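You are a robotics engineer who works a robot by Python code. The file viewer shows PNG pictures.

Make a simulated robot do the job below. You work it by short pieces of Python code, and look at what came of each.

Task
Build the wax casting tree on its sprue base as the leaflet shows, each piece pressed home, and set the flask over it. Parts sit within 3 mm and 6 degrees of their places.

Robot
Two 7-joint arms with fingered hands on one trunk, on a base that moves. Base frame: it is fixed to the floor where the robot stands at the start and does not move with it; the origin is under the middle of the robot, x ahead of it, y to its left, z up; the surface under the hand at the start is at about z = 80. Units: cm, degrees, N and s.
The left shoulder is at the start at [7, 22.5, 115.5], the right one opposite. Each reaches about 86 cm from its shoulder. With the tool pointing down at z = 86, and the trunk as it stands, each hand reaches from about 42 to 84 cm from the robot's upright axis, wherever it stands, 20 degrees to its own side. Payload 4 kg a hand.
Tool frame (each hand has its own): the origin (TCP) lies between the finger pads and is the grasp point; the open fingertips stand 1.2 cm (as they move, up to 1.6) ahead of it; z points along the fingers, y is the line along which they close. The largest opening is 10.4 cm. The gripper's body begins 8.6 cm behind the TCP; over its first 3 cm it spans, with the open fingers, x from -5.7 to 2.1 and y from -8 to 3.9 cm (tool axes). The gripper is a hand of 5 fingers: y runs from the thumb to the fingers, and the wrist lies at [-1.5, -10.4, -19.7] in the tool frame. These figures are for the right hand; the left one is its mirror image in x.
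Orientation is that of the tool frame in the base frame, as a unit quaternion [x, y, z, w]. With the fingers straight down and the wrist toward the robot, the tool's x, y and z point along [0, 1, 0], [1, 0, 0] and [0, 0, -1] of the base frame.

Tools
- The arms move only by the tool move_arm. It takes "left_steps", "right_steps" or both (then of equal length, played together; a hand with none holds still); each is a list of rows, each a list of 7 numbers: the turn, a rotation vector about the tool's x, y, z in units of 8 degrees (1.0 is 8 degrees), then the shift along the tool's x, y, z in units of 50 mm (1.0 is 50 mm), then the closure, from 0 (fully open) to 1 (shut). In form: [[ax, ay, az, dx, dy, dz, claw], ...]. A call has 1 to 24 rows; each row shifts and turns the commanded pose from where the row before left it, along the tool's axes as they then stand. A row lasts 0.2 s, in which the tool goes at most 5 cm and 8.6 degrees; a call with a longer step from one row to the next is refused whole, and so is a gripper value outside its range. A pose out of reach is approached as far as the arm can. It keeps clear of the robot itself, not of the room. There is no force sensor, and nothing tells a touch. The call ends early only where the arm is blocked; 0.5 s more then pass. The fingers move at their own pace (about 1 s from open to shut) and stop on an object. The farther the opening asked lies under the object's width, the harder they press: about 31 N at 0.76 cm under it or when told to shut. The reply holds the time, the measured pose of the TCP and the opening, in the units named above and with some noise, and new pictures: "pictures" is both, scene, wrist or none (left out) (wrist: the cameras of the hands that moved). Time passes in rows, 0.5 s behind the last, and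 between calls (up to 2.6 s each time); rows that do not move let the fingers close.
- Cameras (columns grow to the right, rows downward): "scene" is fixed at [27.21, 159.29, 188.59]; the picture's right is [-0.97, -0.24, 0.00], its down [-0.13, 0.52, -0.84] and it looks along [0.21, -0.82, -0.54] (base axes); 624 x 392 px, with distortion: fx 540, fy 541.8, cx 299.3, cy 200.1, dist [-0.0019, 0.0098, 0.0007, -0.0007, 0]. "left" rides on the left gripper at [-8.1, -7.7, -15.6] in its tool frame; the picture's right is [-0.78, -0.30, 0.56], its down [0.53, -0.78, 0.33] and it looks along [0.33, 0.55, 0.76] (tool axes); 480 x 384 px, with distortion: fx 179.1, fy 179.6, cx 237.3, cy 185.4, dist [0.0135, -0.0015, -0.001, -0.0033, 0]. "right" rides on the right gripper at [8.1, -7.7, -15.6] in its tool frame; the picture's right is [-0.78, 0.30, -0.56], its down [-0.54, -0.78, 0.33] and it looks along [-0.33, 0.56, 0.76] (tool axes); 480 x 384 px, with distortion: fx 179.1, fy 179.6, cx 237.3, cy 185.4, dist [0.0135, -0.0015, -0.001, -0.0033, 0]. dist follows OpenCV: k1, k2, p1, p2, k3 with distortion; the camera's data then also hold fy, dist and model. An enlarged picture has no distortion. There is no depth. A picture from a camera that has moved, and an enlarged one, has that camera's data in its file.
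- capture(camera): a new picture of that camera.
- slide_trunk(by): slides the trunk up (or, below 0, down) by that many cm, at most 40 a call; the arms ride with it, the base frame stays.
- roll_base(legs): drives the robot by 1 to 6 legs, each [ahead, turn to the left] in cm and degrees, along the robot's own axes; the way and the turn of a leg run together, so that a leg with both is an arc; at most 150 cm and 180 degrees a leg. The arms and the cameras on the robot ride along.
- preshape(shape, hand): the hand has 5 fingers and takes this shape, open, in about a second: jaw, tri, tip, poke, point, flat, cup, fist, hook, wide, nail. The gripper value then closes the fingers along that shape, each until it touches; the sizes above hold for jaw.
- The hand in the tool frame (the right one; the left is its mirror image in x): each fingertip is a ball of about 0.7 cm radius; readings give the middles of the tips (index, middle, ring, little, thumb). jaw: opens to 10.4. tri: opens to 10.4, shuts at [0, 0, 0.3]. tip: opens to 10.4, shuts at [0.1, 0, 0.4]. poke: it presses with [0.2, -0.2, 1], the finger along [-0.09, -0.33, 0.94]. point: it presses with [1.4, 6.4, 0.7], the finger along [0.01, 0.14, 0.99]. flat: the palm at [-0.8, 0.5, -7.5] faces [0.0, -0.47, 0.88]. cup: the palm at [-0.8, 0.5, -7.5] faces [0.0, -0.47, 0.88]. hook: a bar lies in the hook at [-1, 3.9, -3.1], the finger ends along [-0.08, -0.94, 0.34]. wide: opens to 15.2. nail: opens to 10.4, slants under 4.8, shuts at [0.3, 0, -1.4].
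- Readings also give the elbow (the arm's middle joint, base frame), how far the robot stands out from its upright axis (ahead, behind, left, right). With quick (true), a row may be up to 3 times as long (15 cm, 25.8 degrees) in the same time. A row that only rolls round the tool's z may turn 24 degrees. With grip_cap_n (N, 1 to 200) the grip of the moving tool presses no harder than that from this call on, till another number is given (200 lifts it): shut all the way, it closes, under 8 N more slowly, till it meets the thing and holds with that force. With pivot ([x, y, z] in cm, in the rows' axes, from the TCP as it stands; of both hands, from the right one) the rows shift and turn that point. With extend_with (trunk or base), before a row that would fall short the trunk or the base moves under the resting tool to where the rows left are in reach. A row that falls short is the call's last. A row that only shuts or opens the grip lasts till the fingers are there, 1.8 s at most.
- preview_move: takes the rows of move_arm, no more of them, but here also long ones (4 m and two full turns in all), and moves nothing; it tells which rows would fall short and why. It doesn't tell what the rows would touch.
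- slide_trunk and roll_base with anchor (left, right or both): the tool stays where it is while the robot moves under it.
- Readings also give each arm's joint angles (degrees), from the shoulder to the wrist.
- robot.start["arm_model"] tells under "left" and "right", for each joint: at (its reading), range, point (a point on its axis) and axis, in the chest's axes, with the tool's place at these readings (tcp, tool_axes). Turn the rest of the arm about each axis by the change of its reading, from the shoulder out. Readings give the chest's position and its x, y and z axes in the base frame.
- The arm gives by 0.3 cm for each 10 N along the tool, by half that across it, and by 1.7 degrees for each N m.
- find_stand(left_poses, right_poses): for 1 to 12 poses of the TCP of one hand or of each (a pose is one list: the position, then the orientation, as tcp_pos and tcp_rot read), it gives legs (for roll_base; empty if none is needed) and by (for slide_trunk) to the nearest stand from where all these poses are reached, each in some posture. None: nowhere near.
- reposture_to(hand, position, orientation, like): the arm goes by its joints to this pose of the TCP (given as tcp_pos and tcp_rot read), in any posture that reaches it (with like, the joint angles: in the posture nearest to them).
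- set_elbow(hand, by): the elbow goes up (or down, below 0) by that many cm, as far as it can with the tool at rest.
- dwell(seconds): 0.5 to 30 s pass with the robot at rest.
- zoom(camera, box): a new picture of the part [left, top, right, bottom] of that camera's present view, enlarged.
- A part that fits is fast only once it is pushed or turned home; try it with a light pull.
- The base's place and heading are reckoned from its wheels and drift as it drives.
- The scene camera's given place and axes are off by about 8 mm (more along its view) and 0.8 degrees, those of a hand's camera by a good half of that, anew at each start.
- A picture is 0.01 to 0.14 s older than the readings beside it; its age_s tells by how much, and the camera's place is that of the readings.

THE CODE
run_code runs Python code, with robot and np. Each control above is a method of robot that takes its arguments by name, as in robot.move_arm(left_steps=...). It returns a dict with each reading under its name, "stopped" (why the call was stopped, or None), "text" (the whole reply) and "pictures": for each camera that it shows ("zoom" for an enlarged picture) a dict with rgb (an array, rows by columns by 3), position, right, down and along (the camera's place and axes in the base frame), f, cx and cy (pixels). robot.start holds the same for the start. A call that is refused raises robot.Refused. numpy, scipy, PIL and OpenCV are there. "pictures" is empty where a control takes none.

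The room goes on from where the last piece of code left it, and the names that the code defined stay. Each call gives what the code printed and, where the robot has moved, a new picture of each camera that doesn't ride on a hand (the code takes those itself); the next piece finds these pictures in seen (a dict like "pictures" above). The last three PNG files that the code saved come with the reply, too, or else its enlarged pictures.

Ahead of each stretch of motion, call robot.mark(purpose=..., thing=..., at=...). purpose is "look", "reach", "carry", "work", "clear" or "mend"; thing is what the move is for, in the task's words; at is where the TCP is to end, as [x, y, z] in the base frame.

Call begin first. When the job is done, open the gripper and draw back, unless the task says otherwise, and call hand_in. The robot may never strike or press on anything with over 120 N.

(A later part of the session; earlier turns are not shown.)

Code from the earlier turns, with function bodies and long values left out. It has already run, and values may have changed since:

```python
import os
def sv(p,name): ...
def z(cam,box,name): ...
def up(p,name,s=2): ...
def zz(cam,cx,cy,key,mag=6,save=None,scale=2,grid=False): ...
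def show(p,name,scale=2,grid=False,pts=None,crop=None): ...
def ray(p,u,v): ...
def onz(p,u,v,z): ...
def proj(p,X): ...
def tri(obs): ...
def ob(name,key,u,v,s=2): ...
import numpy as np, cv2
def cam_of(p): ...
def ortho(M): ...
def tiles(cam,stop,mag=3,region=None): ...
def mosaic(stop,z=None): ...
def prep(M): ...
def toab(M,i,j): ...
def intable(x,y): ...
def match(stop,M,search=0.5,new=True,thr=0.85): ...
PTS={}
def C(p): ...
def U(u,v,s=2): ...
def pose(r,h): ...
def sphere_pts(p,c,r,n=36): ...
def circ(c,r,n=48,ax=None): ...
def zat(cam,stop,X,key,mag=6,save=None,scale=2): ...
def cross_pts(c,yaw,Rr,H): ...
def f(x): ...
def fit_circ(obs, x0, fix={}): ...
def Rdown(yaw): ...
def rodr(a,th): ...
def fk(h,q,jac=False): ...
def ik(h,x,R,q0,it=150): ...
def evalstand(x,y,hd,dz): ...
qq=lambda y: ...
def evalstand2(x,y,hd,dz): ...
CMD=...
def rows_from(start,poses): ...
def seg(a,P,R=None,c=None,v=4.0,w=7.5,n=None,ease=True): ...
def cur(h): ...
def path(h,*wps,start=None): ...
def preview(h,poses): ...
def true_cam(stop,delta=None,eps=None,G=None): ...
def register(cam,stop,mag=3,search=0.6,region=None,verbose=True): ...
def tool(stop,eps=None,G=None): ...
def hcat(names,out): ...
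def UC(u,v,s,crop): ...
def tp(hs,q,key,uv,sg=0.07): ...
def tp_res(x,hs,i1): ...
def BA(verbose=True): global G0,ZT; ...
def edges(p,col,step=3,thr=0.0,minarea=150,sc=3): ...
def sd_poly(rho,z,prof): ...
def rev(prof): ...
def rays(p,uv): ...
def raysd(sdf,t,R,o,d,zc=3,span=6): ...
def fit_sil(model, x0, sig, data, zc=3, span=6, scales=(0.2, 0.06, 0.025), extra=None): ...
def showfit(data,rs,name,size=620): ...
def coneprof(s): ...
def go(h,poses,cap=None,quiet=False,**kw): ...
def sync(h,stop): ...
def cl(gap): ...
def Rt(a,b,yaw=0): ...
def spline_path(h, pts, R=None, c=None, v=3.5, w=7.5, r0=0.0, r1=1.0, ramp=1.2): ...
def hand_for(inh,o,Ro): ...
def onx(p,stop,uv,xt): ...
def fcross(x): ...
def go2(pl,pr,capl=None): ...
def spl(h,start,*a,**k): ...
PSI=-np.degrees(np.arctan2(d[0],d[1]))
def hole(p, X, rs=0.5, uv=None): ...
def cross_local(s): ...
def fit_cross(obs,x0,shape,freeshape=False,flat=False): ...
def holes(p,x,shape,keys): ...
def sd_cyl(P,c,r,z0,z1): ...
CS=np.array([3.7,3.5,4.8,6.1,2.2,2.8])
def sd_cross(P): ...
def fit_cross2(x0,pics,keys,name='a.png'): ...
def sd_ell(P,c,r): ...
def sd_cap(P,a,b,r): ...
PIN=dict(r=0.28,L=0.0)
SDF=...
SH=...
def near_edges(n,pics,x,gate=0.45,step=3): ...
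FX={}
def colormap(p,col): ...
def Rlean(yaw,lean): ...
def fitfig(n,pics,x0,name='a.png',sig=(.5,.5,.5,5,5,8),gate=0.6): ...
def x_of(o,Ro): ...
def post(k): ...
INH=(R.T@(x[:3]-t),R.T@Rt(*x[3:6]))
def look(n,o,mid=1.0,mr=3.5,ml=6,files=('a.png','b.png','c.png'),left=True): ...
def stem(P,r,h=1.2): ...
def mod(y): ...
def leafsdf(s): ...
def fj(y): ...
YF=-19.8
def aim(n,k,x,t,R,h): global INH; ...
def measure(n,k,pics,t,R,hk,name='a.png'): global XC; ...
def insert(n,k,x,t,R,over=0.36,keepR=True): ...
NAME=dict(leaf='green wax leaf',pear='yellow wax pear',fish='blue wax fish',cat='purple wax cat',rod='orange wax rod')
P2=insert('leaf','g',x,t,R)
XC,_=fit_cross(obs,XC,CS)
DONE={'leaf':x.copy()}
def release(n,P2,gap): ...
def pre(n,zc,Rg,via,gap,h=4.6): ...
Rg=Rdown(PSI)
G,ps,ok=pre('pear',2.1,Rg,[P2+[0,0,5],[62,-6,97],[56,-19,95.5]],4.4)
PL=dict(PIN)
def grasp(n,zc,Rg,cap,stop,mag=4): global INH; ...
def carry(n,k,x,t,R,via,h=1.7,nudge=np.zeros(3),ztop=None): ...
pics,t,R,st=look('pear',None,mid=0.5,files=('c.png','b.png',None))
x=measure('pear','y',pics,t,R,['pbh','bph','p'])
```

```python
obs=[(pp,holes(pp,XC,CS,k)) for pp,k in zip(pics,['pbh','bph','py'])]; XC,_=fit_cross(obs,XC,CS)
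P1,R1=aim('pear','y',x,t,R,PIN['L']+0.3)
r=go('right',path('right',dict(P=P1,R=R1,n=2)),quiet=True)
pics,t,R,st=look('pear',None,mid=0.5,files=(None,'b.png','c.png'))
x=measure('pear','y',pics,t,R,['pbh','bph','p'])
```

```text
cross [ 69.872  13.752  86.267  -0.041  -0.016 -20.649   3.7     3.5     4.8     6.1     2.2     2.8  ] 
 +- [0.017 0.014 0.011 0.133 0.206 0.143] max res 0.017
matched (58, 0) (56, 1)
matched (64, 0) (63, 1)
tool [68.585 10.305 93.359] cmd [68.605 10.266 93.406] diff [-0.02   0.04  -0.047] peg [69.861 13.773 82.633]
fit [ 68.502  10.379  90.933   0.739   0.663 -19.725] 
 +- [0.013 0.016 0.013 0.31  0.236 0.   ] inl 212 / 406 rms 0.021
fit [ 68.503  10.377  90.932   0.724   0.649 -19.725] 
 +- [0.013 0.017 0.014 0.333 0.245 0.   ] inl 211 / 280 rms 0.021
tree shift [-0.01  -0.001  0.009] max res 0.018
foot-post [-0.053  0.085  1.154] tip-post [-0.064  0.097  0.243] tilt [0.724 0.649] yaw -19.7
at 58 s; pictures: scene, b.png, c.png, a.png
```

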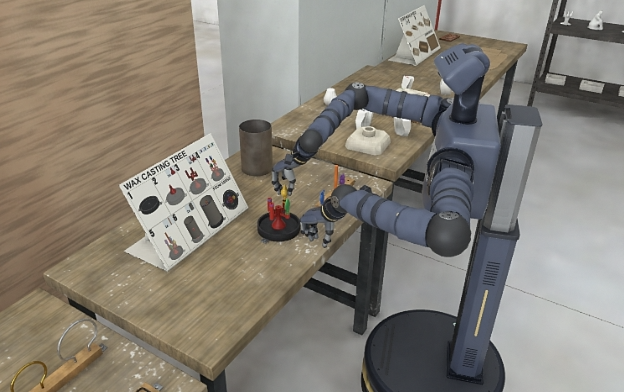

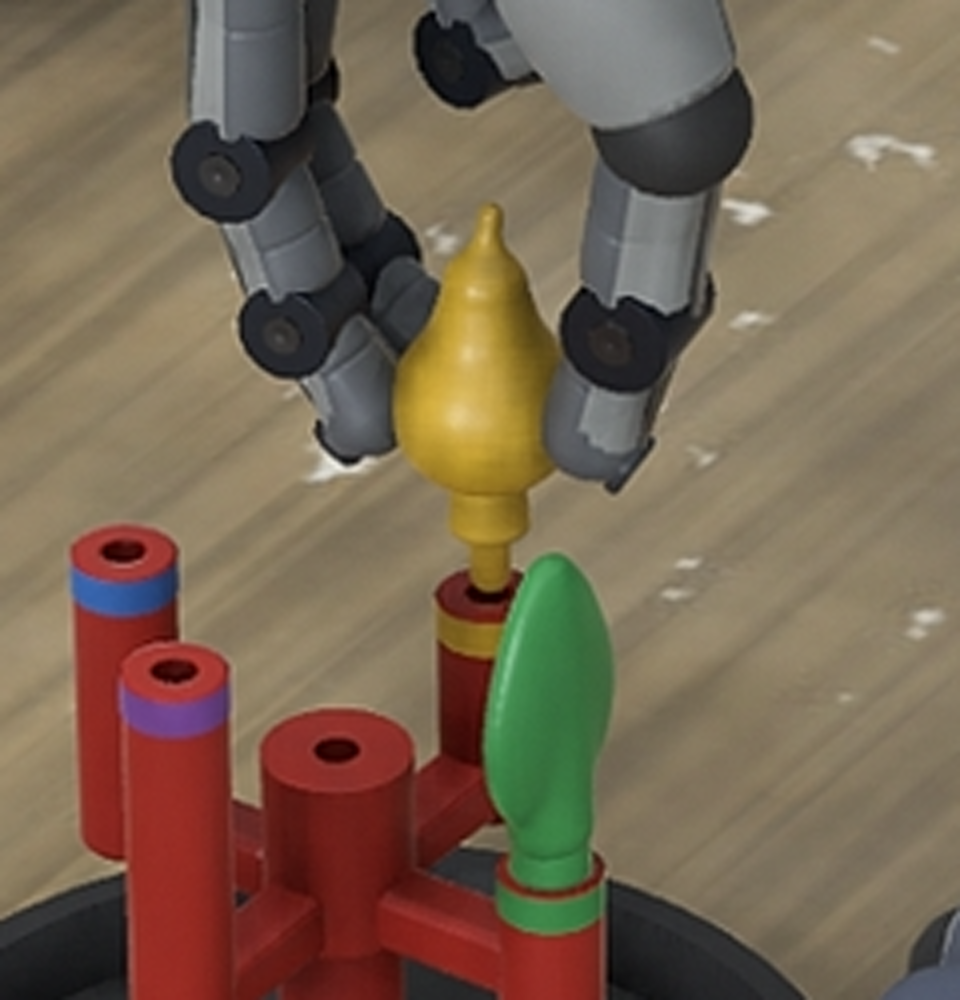

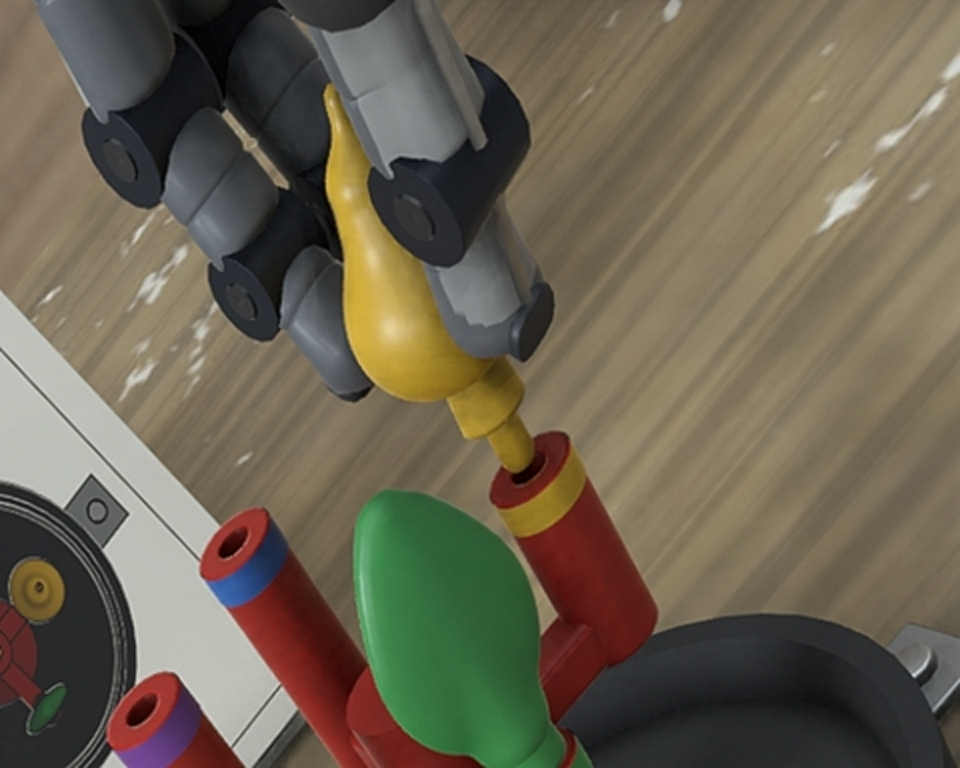

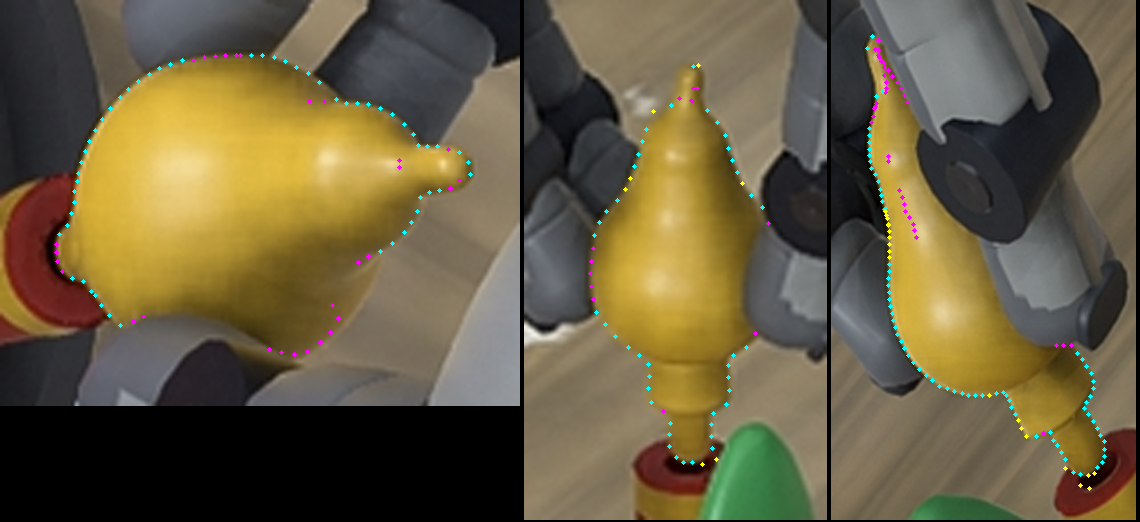

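```python
xp=x_of(t+R@INH[0],R@INH[1]); print(xp,x); x=0.35*xp+0.65*x
P2=insert('pear','y',x,t,R,over=0.42)
pics,t,R,st=look('pear',None,mid=1.0,files=(None,'b.png','c.png'))
x=measure('pear','y',pics,t,R,['pbh','bph','p'])
```

```text
[ 68.523  10.336  90.933   0.08    0.538 -19.725] [ 68.503  10.377  90.932   0.724   0.649 -19.725]
t 60.0 tcp [68.71 10.13 92.09] err [ 0.105 -0.126  0.304] rot err [ 0.27   0.017 -0.033] gap 1.61 
 tips [[1.03, 1.38, 0.39], [-0.92, 1.32, 0.47], [-2.52, -0.44, -6.55], [-3.69, -0.56, -7.13], [0.04, -1.86, 0.39]] 
 q [94.0, 8.6, -101.1, 85.4, -118.9, 83.2, -79.3] elbow [49.86, -18.14, 117.88] chest [10.13, 8.11, 115.81]
matched (53, 0) (52, 0)
matched (67, 0) (66, 0)
tool [68.621 10.232 92.119] cmd [68.605 10.256 91.786] diff [ 0.015 -0.024  0.333] peg [69.859 13.773 82.628]
fit [ 68.543  10.282  89.702   0.247   0.249 -19.725] 
 +- [0.014 0.016 0.013 0.316 0.253 0.   ] inl 187 / 405 rms 0.021
fit [ 68.545  10.274  89.699   0.138   0.228 -19.725] 
 +- [0.016 0.018 0.015 0.342 0.274 0.   ] inl 187 / 292 rms 0.021
tree shift [-0.002 -0.015 -0.007] max res 0.012
foot-post [-0.008 -0.003 -0.071] tip-post [-0.012 -0.001 -0.982] tilt [0.138 0.228] yaw -19.7
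at 60 s; pictures: scene, b.png, c.png, a.png
```

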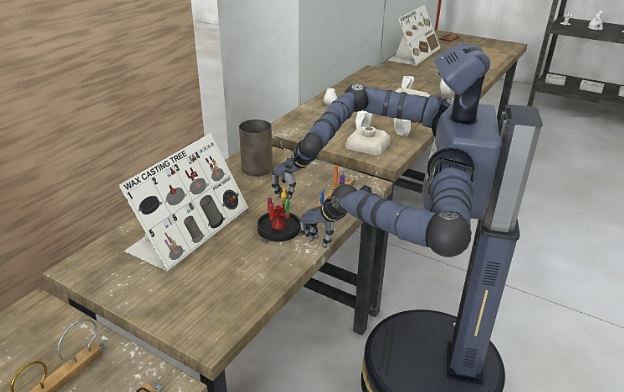

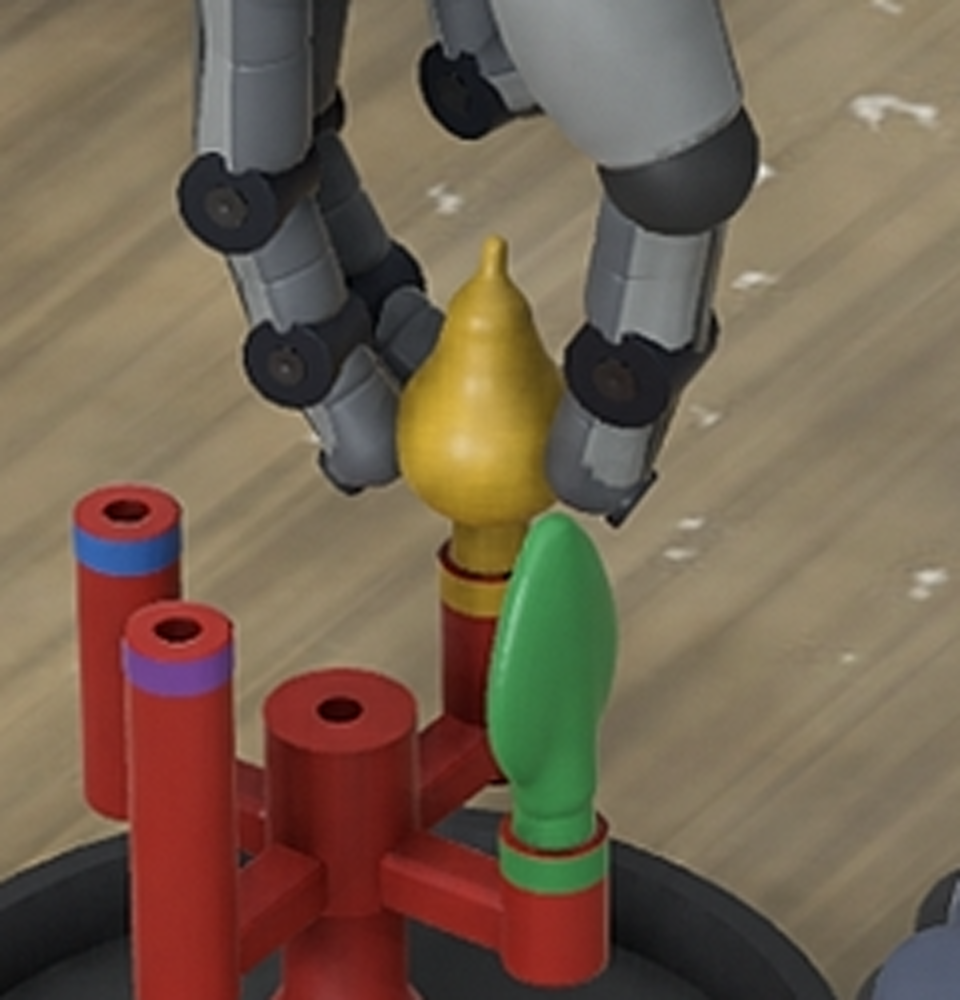

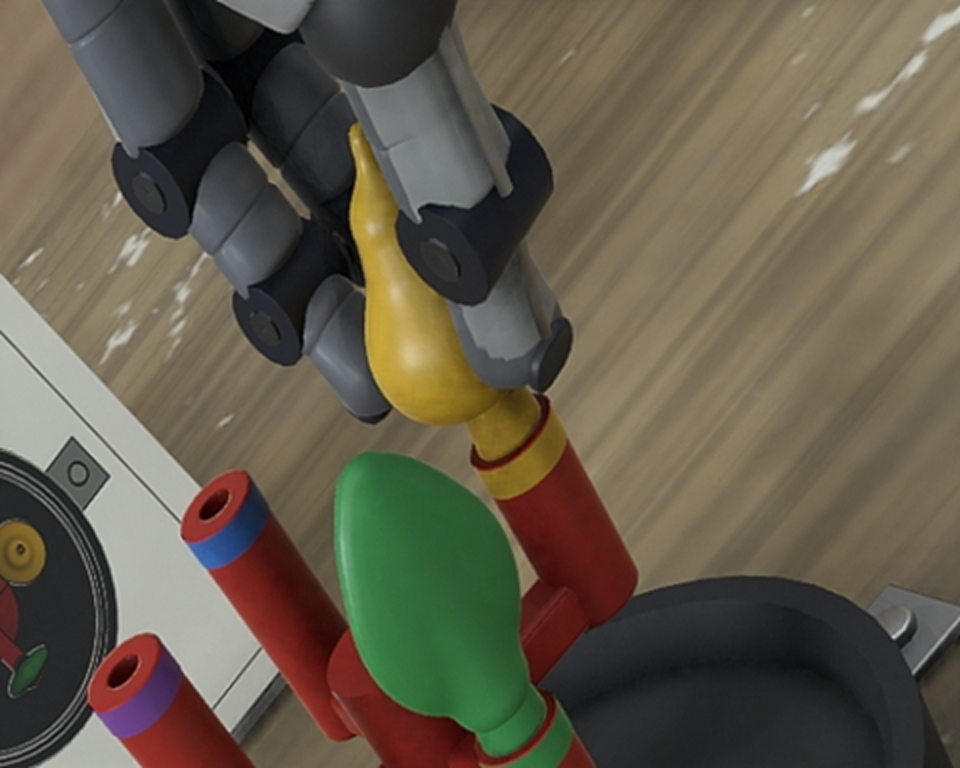

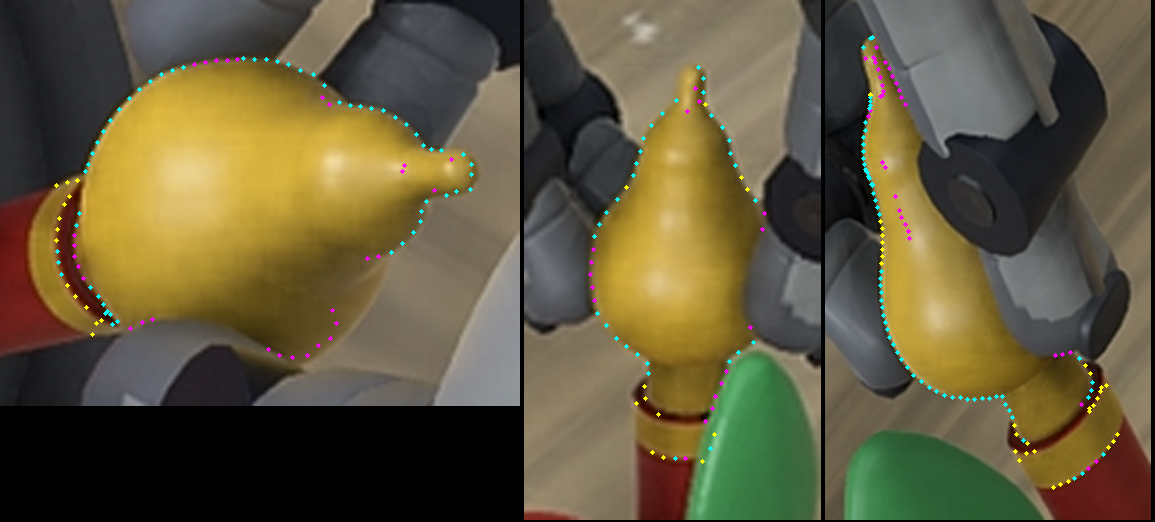

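```python
def pull(n,k,x,P2,hk,up_=0.13):
    z0=x[2]-post(k)[2]
    go('right',path('right',dict(P=P2+[0,0,up_],n=2),dict(P=P2+[0,0,up_],n=1)),quiet=True)
    pics,t,R,st=look(n,None,mid=1.0 if n!='rod' else 3,files=(None,'c.png',None),mr=3.5 if n!='rod' else 2.5)
    x=measure(n,k,pics,t,R,hk,None) if False else measure(n,k,pics,t,R,hk,'t9.png'); os.remove('t9.png')
    rise=x[2]-post(k)[2]-z0; lag=CMD['right']['p'][2]-t[2]; print('rise',round(rise,3),'pull N',round(lag*33,1)); DONE[n]=x.copy()
    return rise<0.06 and lag>0.08
ok=pull('pear','y',x,P2,['pbh','bph','p'])
if ok:
    release('pear',P2-[0,0,0.04],4.2)
    Rg=Rdown(PSI); G,ps,ok=pre('fish',2.4,Rg,[P2+[0,0,4.3],[63,3,95.5]],2.9)
    if ok:
        robot.mark(purpose="reach",thing=NAME['fish'],at=[float(v) for v in G]); r=go('right',ps)
        register('right','R32',search=0.6); sync('right','R32')
        p=zat('right','R32',FX['fish'][:3]+[0,0,4],'r32_fish',mag=3.5,save='a.png'); q=zat('scene','S0',FX['fish'][:3]+[0,0,5],'s32_rack',save='b.png')
```

```text
matched (51, 0) (51, 0)
matched (68, 0) (67, 0)
tool [68.635 10.253 92.187] cmd [68.605 10.256 92.336] diff [ 0.029 -0.003 -0.148] peg [69.854 13.774 82.626]
fit [ 68.55   10.298  89.722   0.098   0.064 -19.703] 
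 +- [0.014 0.017 0.014 0.321 0.242 0.   ] inl 188 / 408 rms 0.021
fit [ 68.547  10.299  89.724   0.143   0.126 -19.703] 
 +- [0.017 0.019 0.016 0.353 0.273 0.   ] inl 189 / 290 rms 0.021
tree shift [ 0.007  0.01  -0.015] max res 0.015
foot-post [-0.014  0.012 -0.032] tip-post [-0.016  0.014 -0.943] tilt [0.143 0.126] yaw -19.7
rise 0.039 pull N 4.9
gap 2.97
10 every row is in reach
right fingertips at the last pose, as now bent (base frame): [[60.7, -2.3, 89.2], [60.0, -4.0, 89.2], [56.6, -4.5, 95.9], [56.2, -5.6, 96.5], [55.4, -1.5, 89.3]]
t 64.0 tcp [58.14 -2.31 89.48] err [ 0.164 -0.082 -0.087] rot err [ 0.16  -0.027  0.081] gap 2.94 
 tips [[0.93, 2.16, 0.45], [-0.71, 2.22, 0.41], [-2.47, -0.74, -5.59], [-3.58, -0.82, -6.15], [-0.02, -2.21, 0.32]] 
 q [94.8, 31.3, -107.8, 122.3, -129.4, 89.1, -65.5] elbow [46.06, -30.25, 117.45] chest [10.18, 8.18, 115.68]
ZT 80.073 +- 0.034 G [ 0.078  0.105 -0.145] 159 features; peg [69.853 13.773 82.625]
R32 66 med 0.3 [-0.032 -0.056  0.004  0.066  0.053  0.041]
matched (67, 0) (66, 1)
seen tool [58.038 -2.216 89.579] minus cmd [0.062 0.011 0.012] rot [ 0.044 -0.119  0.063]
at 64 s; pictures: scene, c.png, a.png, b.png
```

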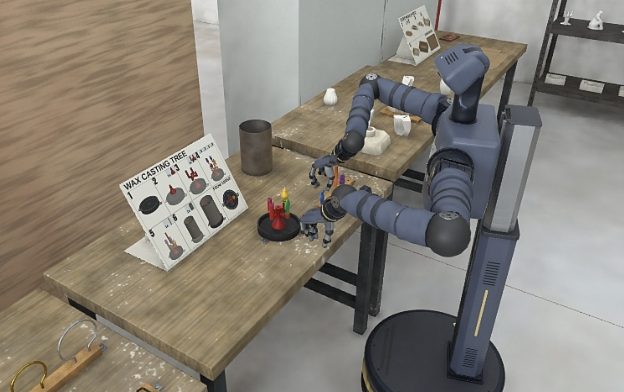

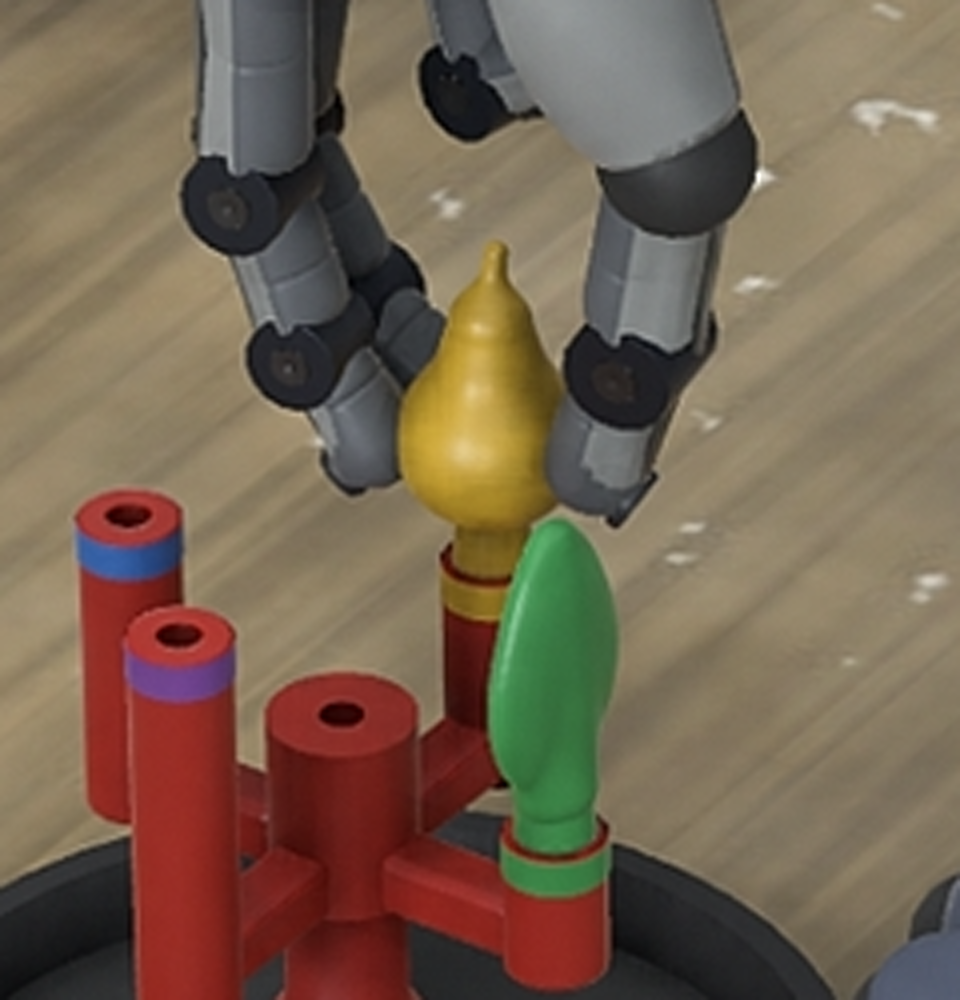

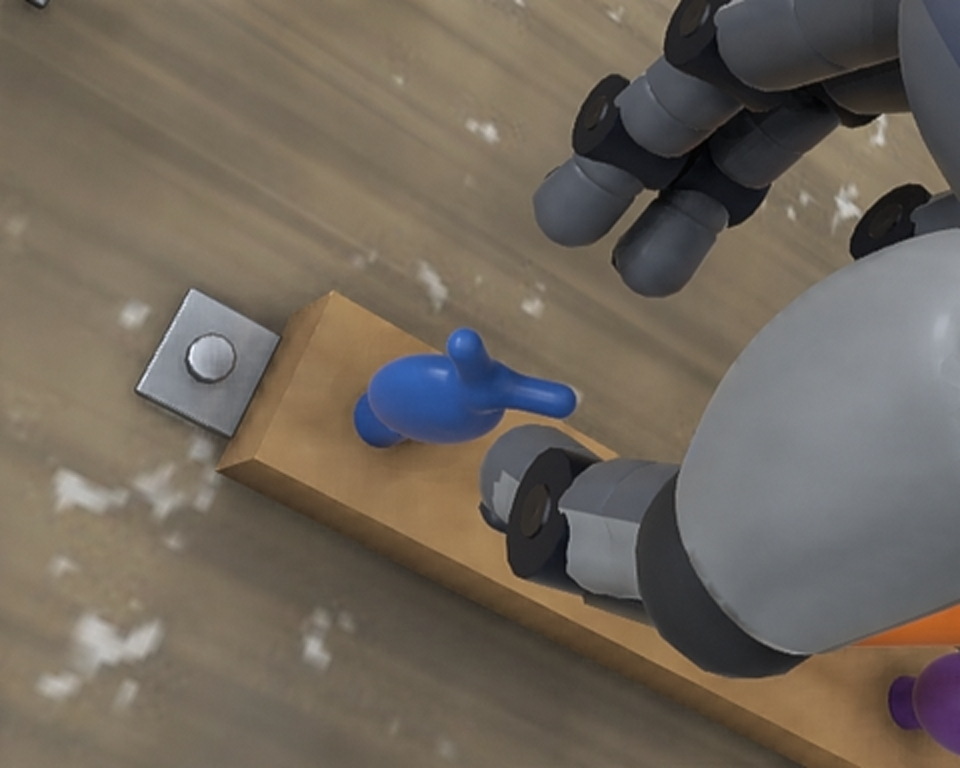

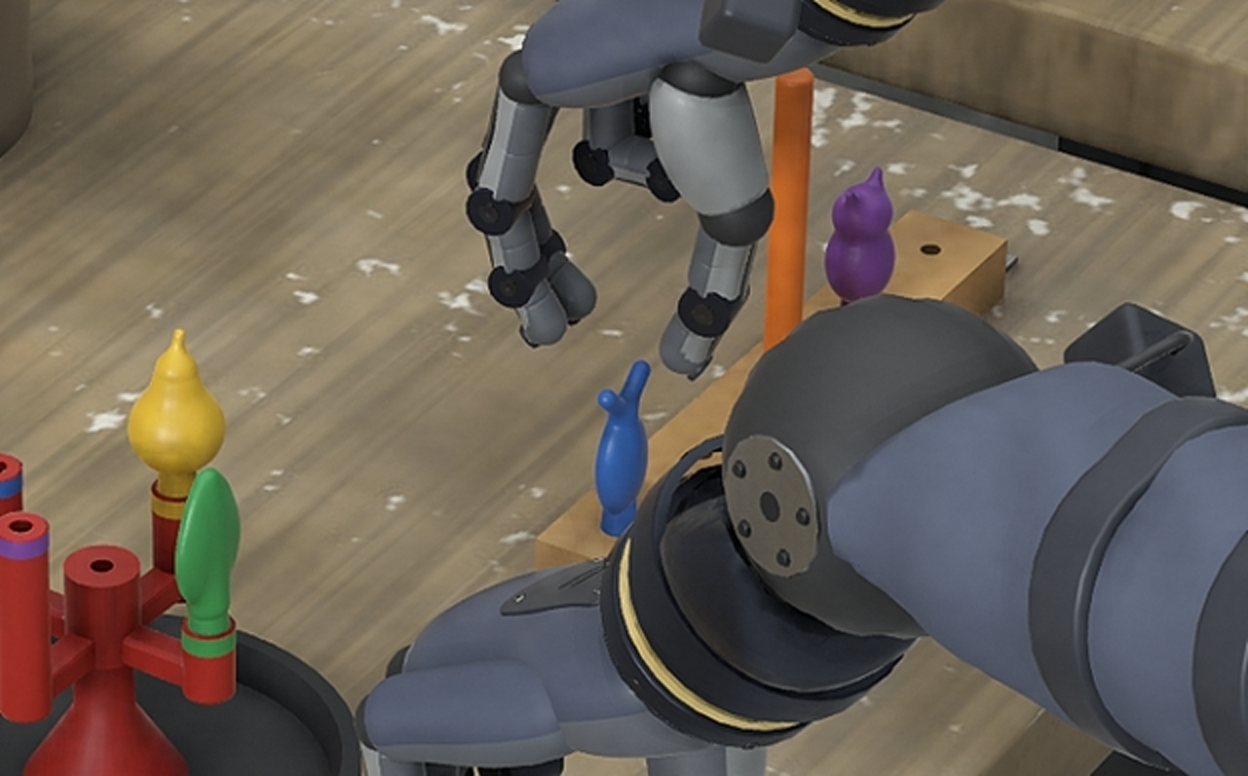

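```python
def refit(n,keys):
    L=PIN['L']; PIN['L']=0; FX[n][2]=np.mean([PTS[k][2] for k in('rNL','rFL','rNR')])
    data=near_edges(n,[C(k) for k in keys],FX[n],0.3)
    x,rs=fit_sil(lambda x:(SDF[n](x[6:]),x[:3],Rt(*x[3:6])),np.r_[FX[n],SH[n]],np.r_[.3,.3,0,1,1,5 if n!='rod' else 0,[.05]*len(SH[n])],data,5 if n=='rod' else 2.5,9 if n=='rod' else 5,scales=(0.1,0.04))
    FX[n]=x[:6].copy(); SH[n]=x[6:].copy(); PIN['L']=L
def grasp(n,zc,Rg,cap,stop,mag=4,fw=0.0):
    global INH
    G=FX[n][:3]+[0,0,zc]-Rg@[0,-fw,0.38]
    ps=path('right',dict(P=G+[0,0,CMD['right']['p'][2]-G[2]-1.2],R=Rg,n=1),dict(P=G,v=1.2),dict(P=G,n=1),dict(P=G,c=1.0,n=1))
    r=go('right',ps,cap=cap); register('right',stop,search=0.5,verbose=False); t,R=tool(stop); print('tool',t,'diff',t-G)
    p=zat('right',stop,FX[n][:3]+[0,0,zc if n!='rod' else 7],stop+n,mag=mag,save='a.png'); q=zat('scene','S0',FX[n][:3]+[0,0,zc],stop+n+'s')
    L=PIN['L']; PIN['L']=0; x=fitfig(n,[p,q],FX[n],'c.png',sig=(.1,.1,.05,3,3,8),gate=0.4); PIN['L']=L
    INH=(R.T@(x[:3]-t),R.T@Rt(*x[3:6])); print('in hand',INH[0]); return x,t,R
refit('fish',['r32_fish','s32_rack','r10_leaf','r_rack1'])
x,t,R=grasp('fish',2.42,Rdown(PSI),15,'R33',fw=0.06)
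```

```text
fit [ 57.98   -2.216  82.203   0.311  -0.043 -18.842   0.549   2.37    0.636   1.129   1.834   4.124   0.996   5.141   0.29 ] 
 +- [0.01  0.016 0.    0.299 0.161 0.453 0.011 0.023 0.009 0.011 0.038 0.042 0.014 0.022 0.006] inl 302 / 323 rms 0.013
t 66.6 tcp [58.04 -2.42 84.79] err [ 0.003 -0.185 -0.213] rot err [ 0.16  -0.027  0.081] gap 0.56 
 tips [[0.9, 0.78, 0.3], [-0.87, 0.84, 0.32], [-2.46, -0.71, -5.71], [-3.57, -0.82, -6.39], [-0.06, -1.3, 0.27]] 
 q [89.8, 30.2, -111.4, 120.0, -135.8, 86.8, -63.0] elbow [46.0, -29.67, 114.83] chest [10.19, 8.18, 115.68]
matched (59, 0) (59, 0)
tool [57.952 -2.252 84.968] diff [-0.085 -0.016 -0.036]
fit [ 57.907  -2.239  82.239   0.281   0.523 -13.322] 
 +- [0.017 0.025 0.03  0.289 0.246 0.687] inl 119 / 212 rms 0.02
fit [ 57.898  -2.232  82.255   0.219   0.591 -13.227] 
 +- [0.018 0.026 0.03  0.303 0.259 0.72 ] inl 117 / 185 rms 0.018
in hand [-0.003 -0.061  2.713]
at 67 s; pictures: scene, a.png, c.png
```

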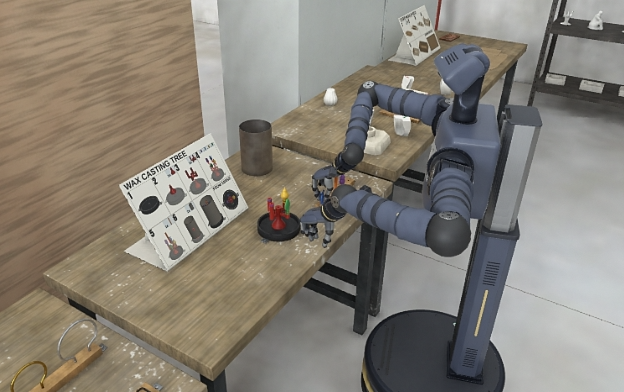

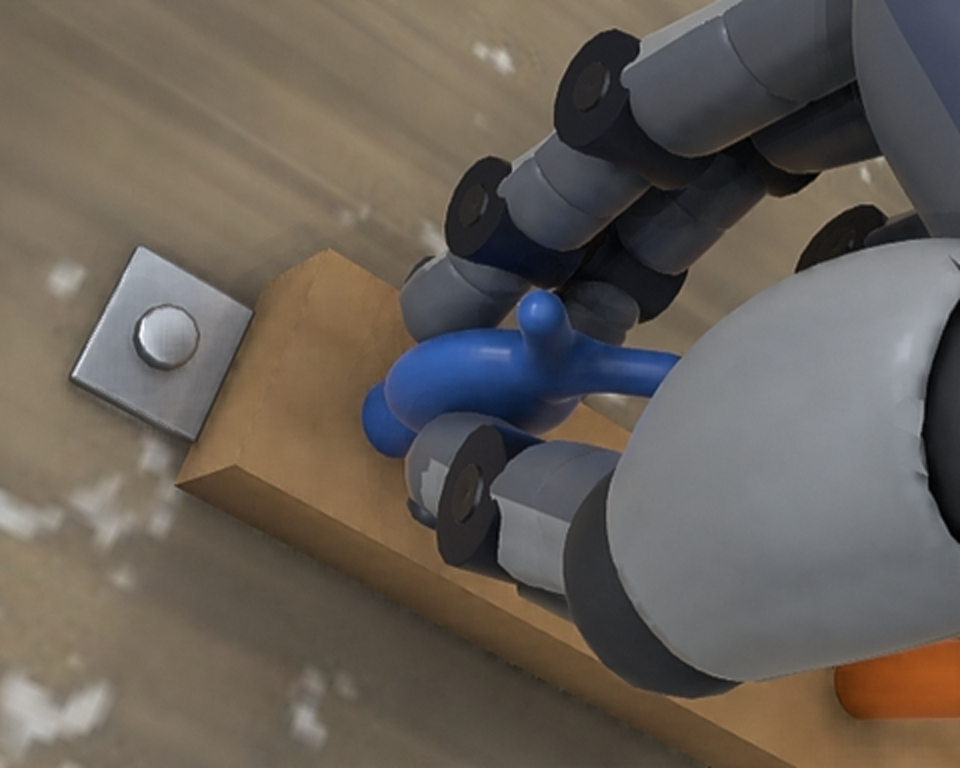

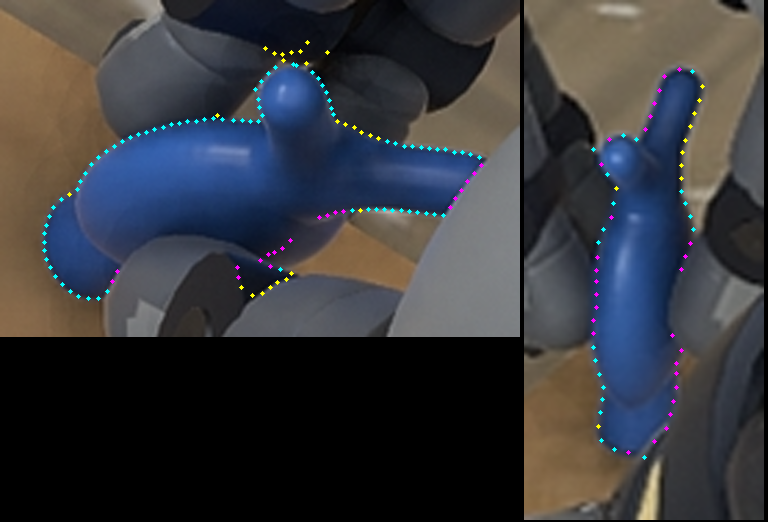

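```python
carry('fish','b',x,t,R,[t+[0,0,4.5],[69,2,97]],ztop=97.5)
pics,t,R,st=look('fish',None,mid=1.0,files=('c.png','b.png',None))
x=measure('fish','b',pics,t,R,['ph','bph','p'])
```

```text
14 every row is in reach
 [73.353 12.433 95.469]
t 69.9 tcp [73.4  12.36 95.4 ] err [ 0.047 -0.073 -0.069] rot err [-0.005 -0.032 -0.159] gap 0.44 
 tips [[0.97, 0.68, 0.4], [-0.87, 0.84, 0.32], [-2.48, -0.44, -6.61], [-3.69, -0.59, -7.1], [-0.06, -1.3, 0.27]] 
 q [96.1, -0.9, -100.6, 69.0, -118.1, 86.1, -82.1] elbow [49.83, -12.39, 118.81] chest [10.18, 8.21, 115.68]
matched (38, 0) (37, 1)
matched (69, 0) (69, 0)
tool [73.328 12.399 95.418] cmd [73.353 12.433 95.469] diff [-0.024 -0.034 -0.051] peg [69.857 13.776 82.623]
fit [ 73.22   12.416  92.653   0.397   2.354 -18.049] 
 +- [0.013 0.014 0.013 0.228 0.198 0.622] inl 236 / 350 rms 0.019
fit [ 73.217  12.417  92.653   0.42    2.372 -18.048] 
 +- [0.014 0.015 0.014 0.248 0.213 0.649] inl 235 / 296 rms 0.019
tree shift [-0.012  0.003  0.019] max res 0.017
foot-post [-0.099 -0.031  1.579] tip-post [-0.137 -0.024  0.669] tilt [0.42  2.372] yaw -18.0
at 70 s; pictures: scene, c.png, b.png, a.png
```

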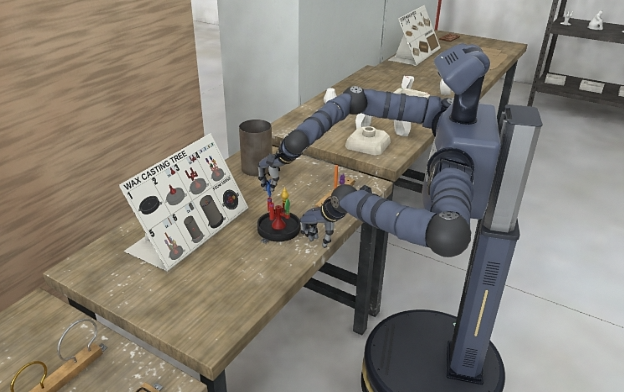

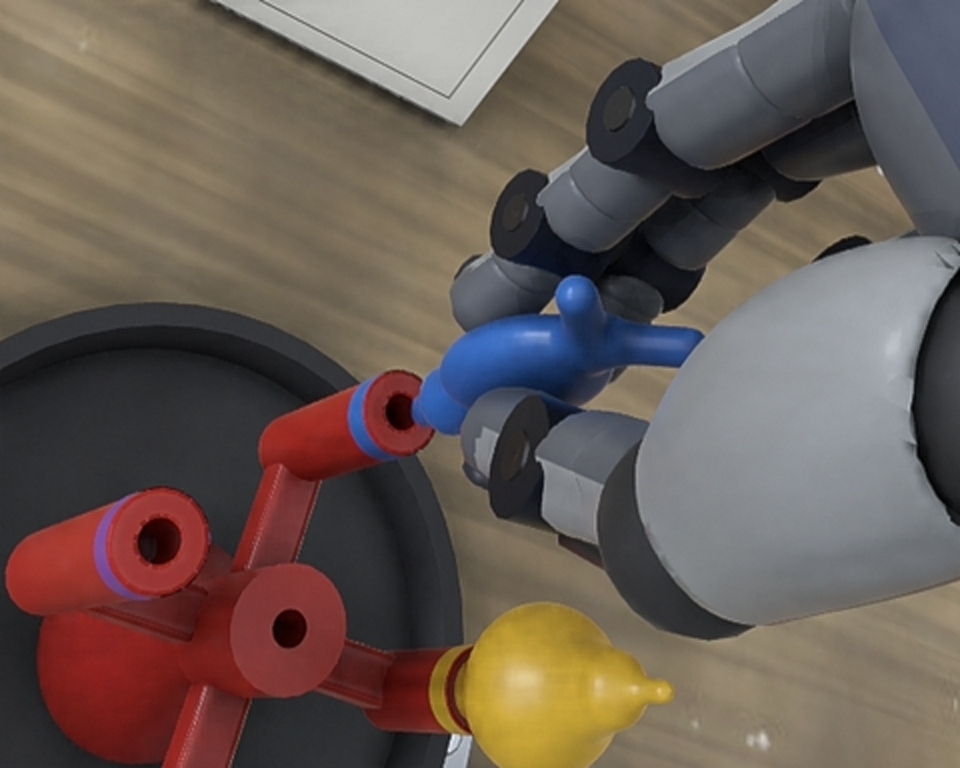

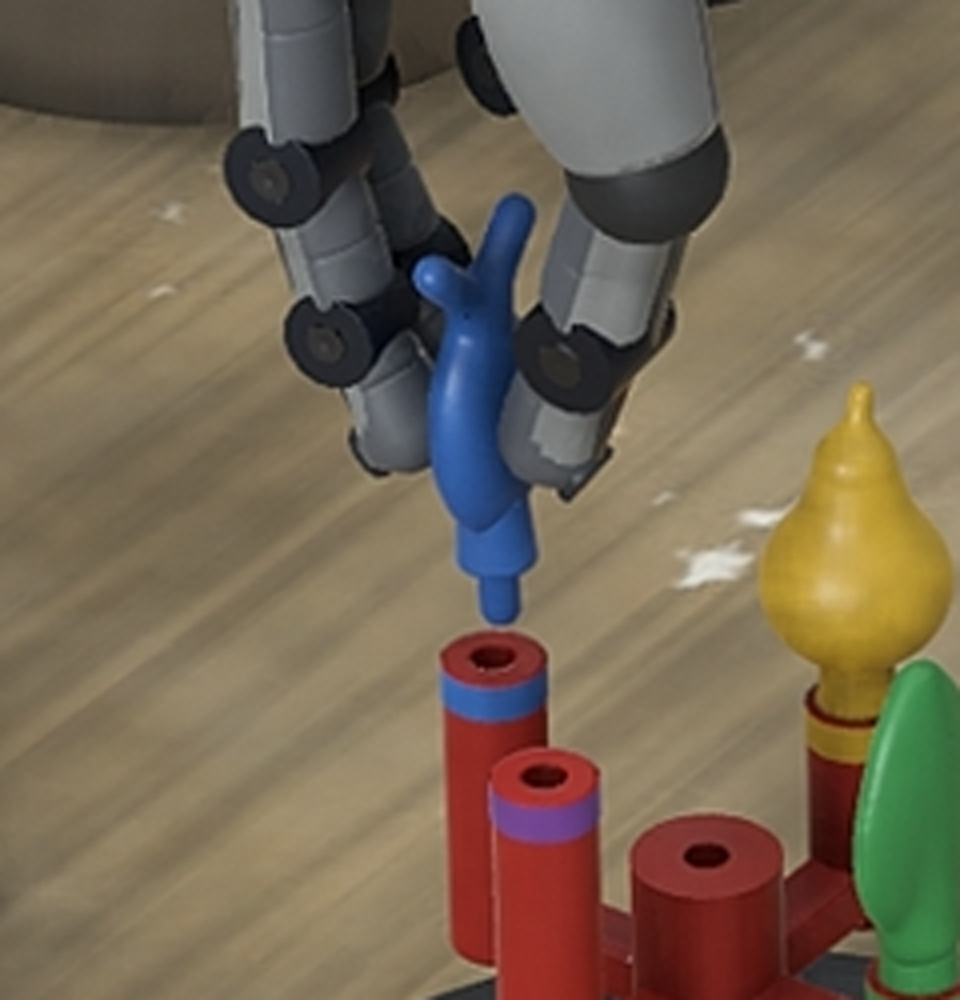

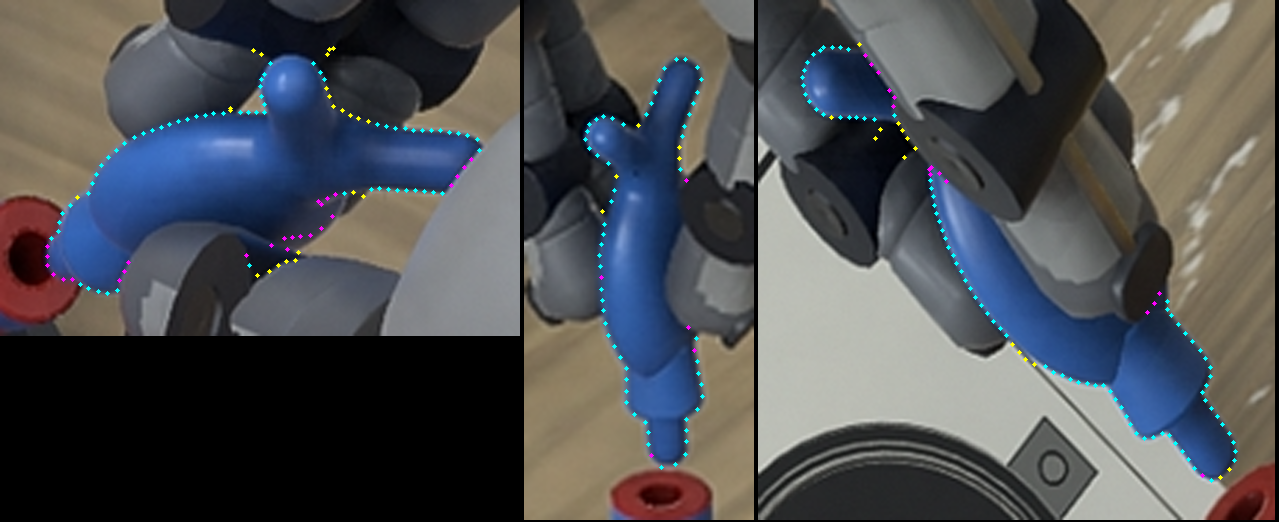

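```python
def finish(n,k,x,t,R,hk,over=0.42,mid=1.0,mr=3.5):
    P1,R1=aim(n,k,x,t,R,PIN['L']+0.3)
    go('right',path('right',dict(P=P1,R=R1,n=2)),quiet=True)
    pics,t,R,st=look(n,None,mid=mid,mr=mr,files=(None,None,None)); xp=x_of(t+R@INH[0],R@INH[1])
    x=measure(n,k,pics,t,R,hk); tip=x[:3]+Rt(*x[3:6])@[0,0,-PIN['L']]-post(k)
    if np.hypot(*tip[:2])>0.2 or np.hypot(*x[3:5])>2: print('not centred'); return x,t,R,None,pics
    x=0.35*xp+0.65*x; P2=insert(n,k,x,t,R,over=over)
    pics,t,R,st=look(n,None,mid=mid,mr=mr,files=(None,'b.png','c.png')); x=measure(n,k,pics,t,R,hk); return x,t,R,P2,pics
x,t,R,P2,pics=finish('fish','b',x,t,R,['ph','ph','p'])
```

```text
matched (37, 0) (37, 0)
matched (68, 0) (68, 0)
tool [73.318 12.382 95.063] cmd [73.312 12.45  95.053] diff [ 0.006 -0.069  0.01 ] peg [69.854 13.783 82.627]
fit [ 73.3    12.378  92.312  -0.241   0.303 -20.002] 
 +- [0.013 0.014 0.014 0.221 0.206 0.717] inl 224 / 366 rms 0.021
fit [ 73.298  12.38   92.313  -0.251   0.319 -19.912] 
 +- [0.014 0.015 0.015 0.247 0.225 0.795] inl 222 / 292 rms 0.021
tree shift [-0.011  0.008 -0.   ] max res 0.016
foot-post [-0.007 -0.076  1.239] tip-post [-0.012 -0.08   0.328] tilt [-0.251  0.319] yaw -19.9
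t 72.6 tcp [73.4  12.37 93.77] err [ 0.093 -0.08   0.36 ] rot err [-0.043 -0.201  0.05 ] gap 0.47 
 tips [[0.79, 0.74, 0.35], [-0.88, 0.9, 0.3], [-2.48, -0.44, -6.61], [-3.69, -0.59, -7.1], [-0.06, -1.3, 0.27]] 
 q [93.7, -1.4, -100.1, 69.7, -123.0, 87.6, -78.4] elbow [50.07, -11.83, 117.09] chest [10.07, 8.1, 115.22]
matched (31, 0) (31, 0)
matched (67, 0) (67, 1)
tool [73.361 12.538 93.737] cmd [73.307 12.45  93.41 ] diff [0.054 0.088 0.327] peg [69.858 13.778 82.616]
fit [ 73.331  12.481  91.01    0.383   0.27  -19.937] 
 +- [0.014 0.017 0.015 0.253 0.213 0.653] inl 194 / 403 rms 0.017
fit [ 73.33   12.482  91.011   0.361   0.265 -19.882] 
 +- [0.016 0.018 0.015 0.282 0.235 0.687] inl 194 / 306 rms 0.017
tree shift [ 0.027 -0.001 -0.016] max res 0.025
foot-post [-0.002  0.027 -0.047] tip-post [-0.006  0.032 -0.958] tilt [0.361 0.265] yaw -19.9
at 73 s; pictures: scene, b.png, c.png, a.png
```

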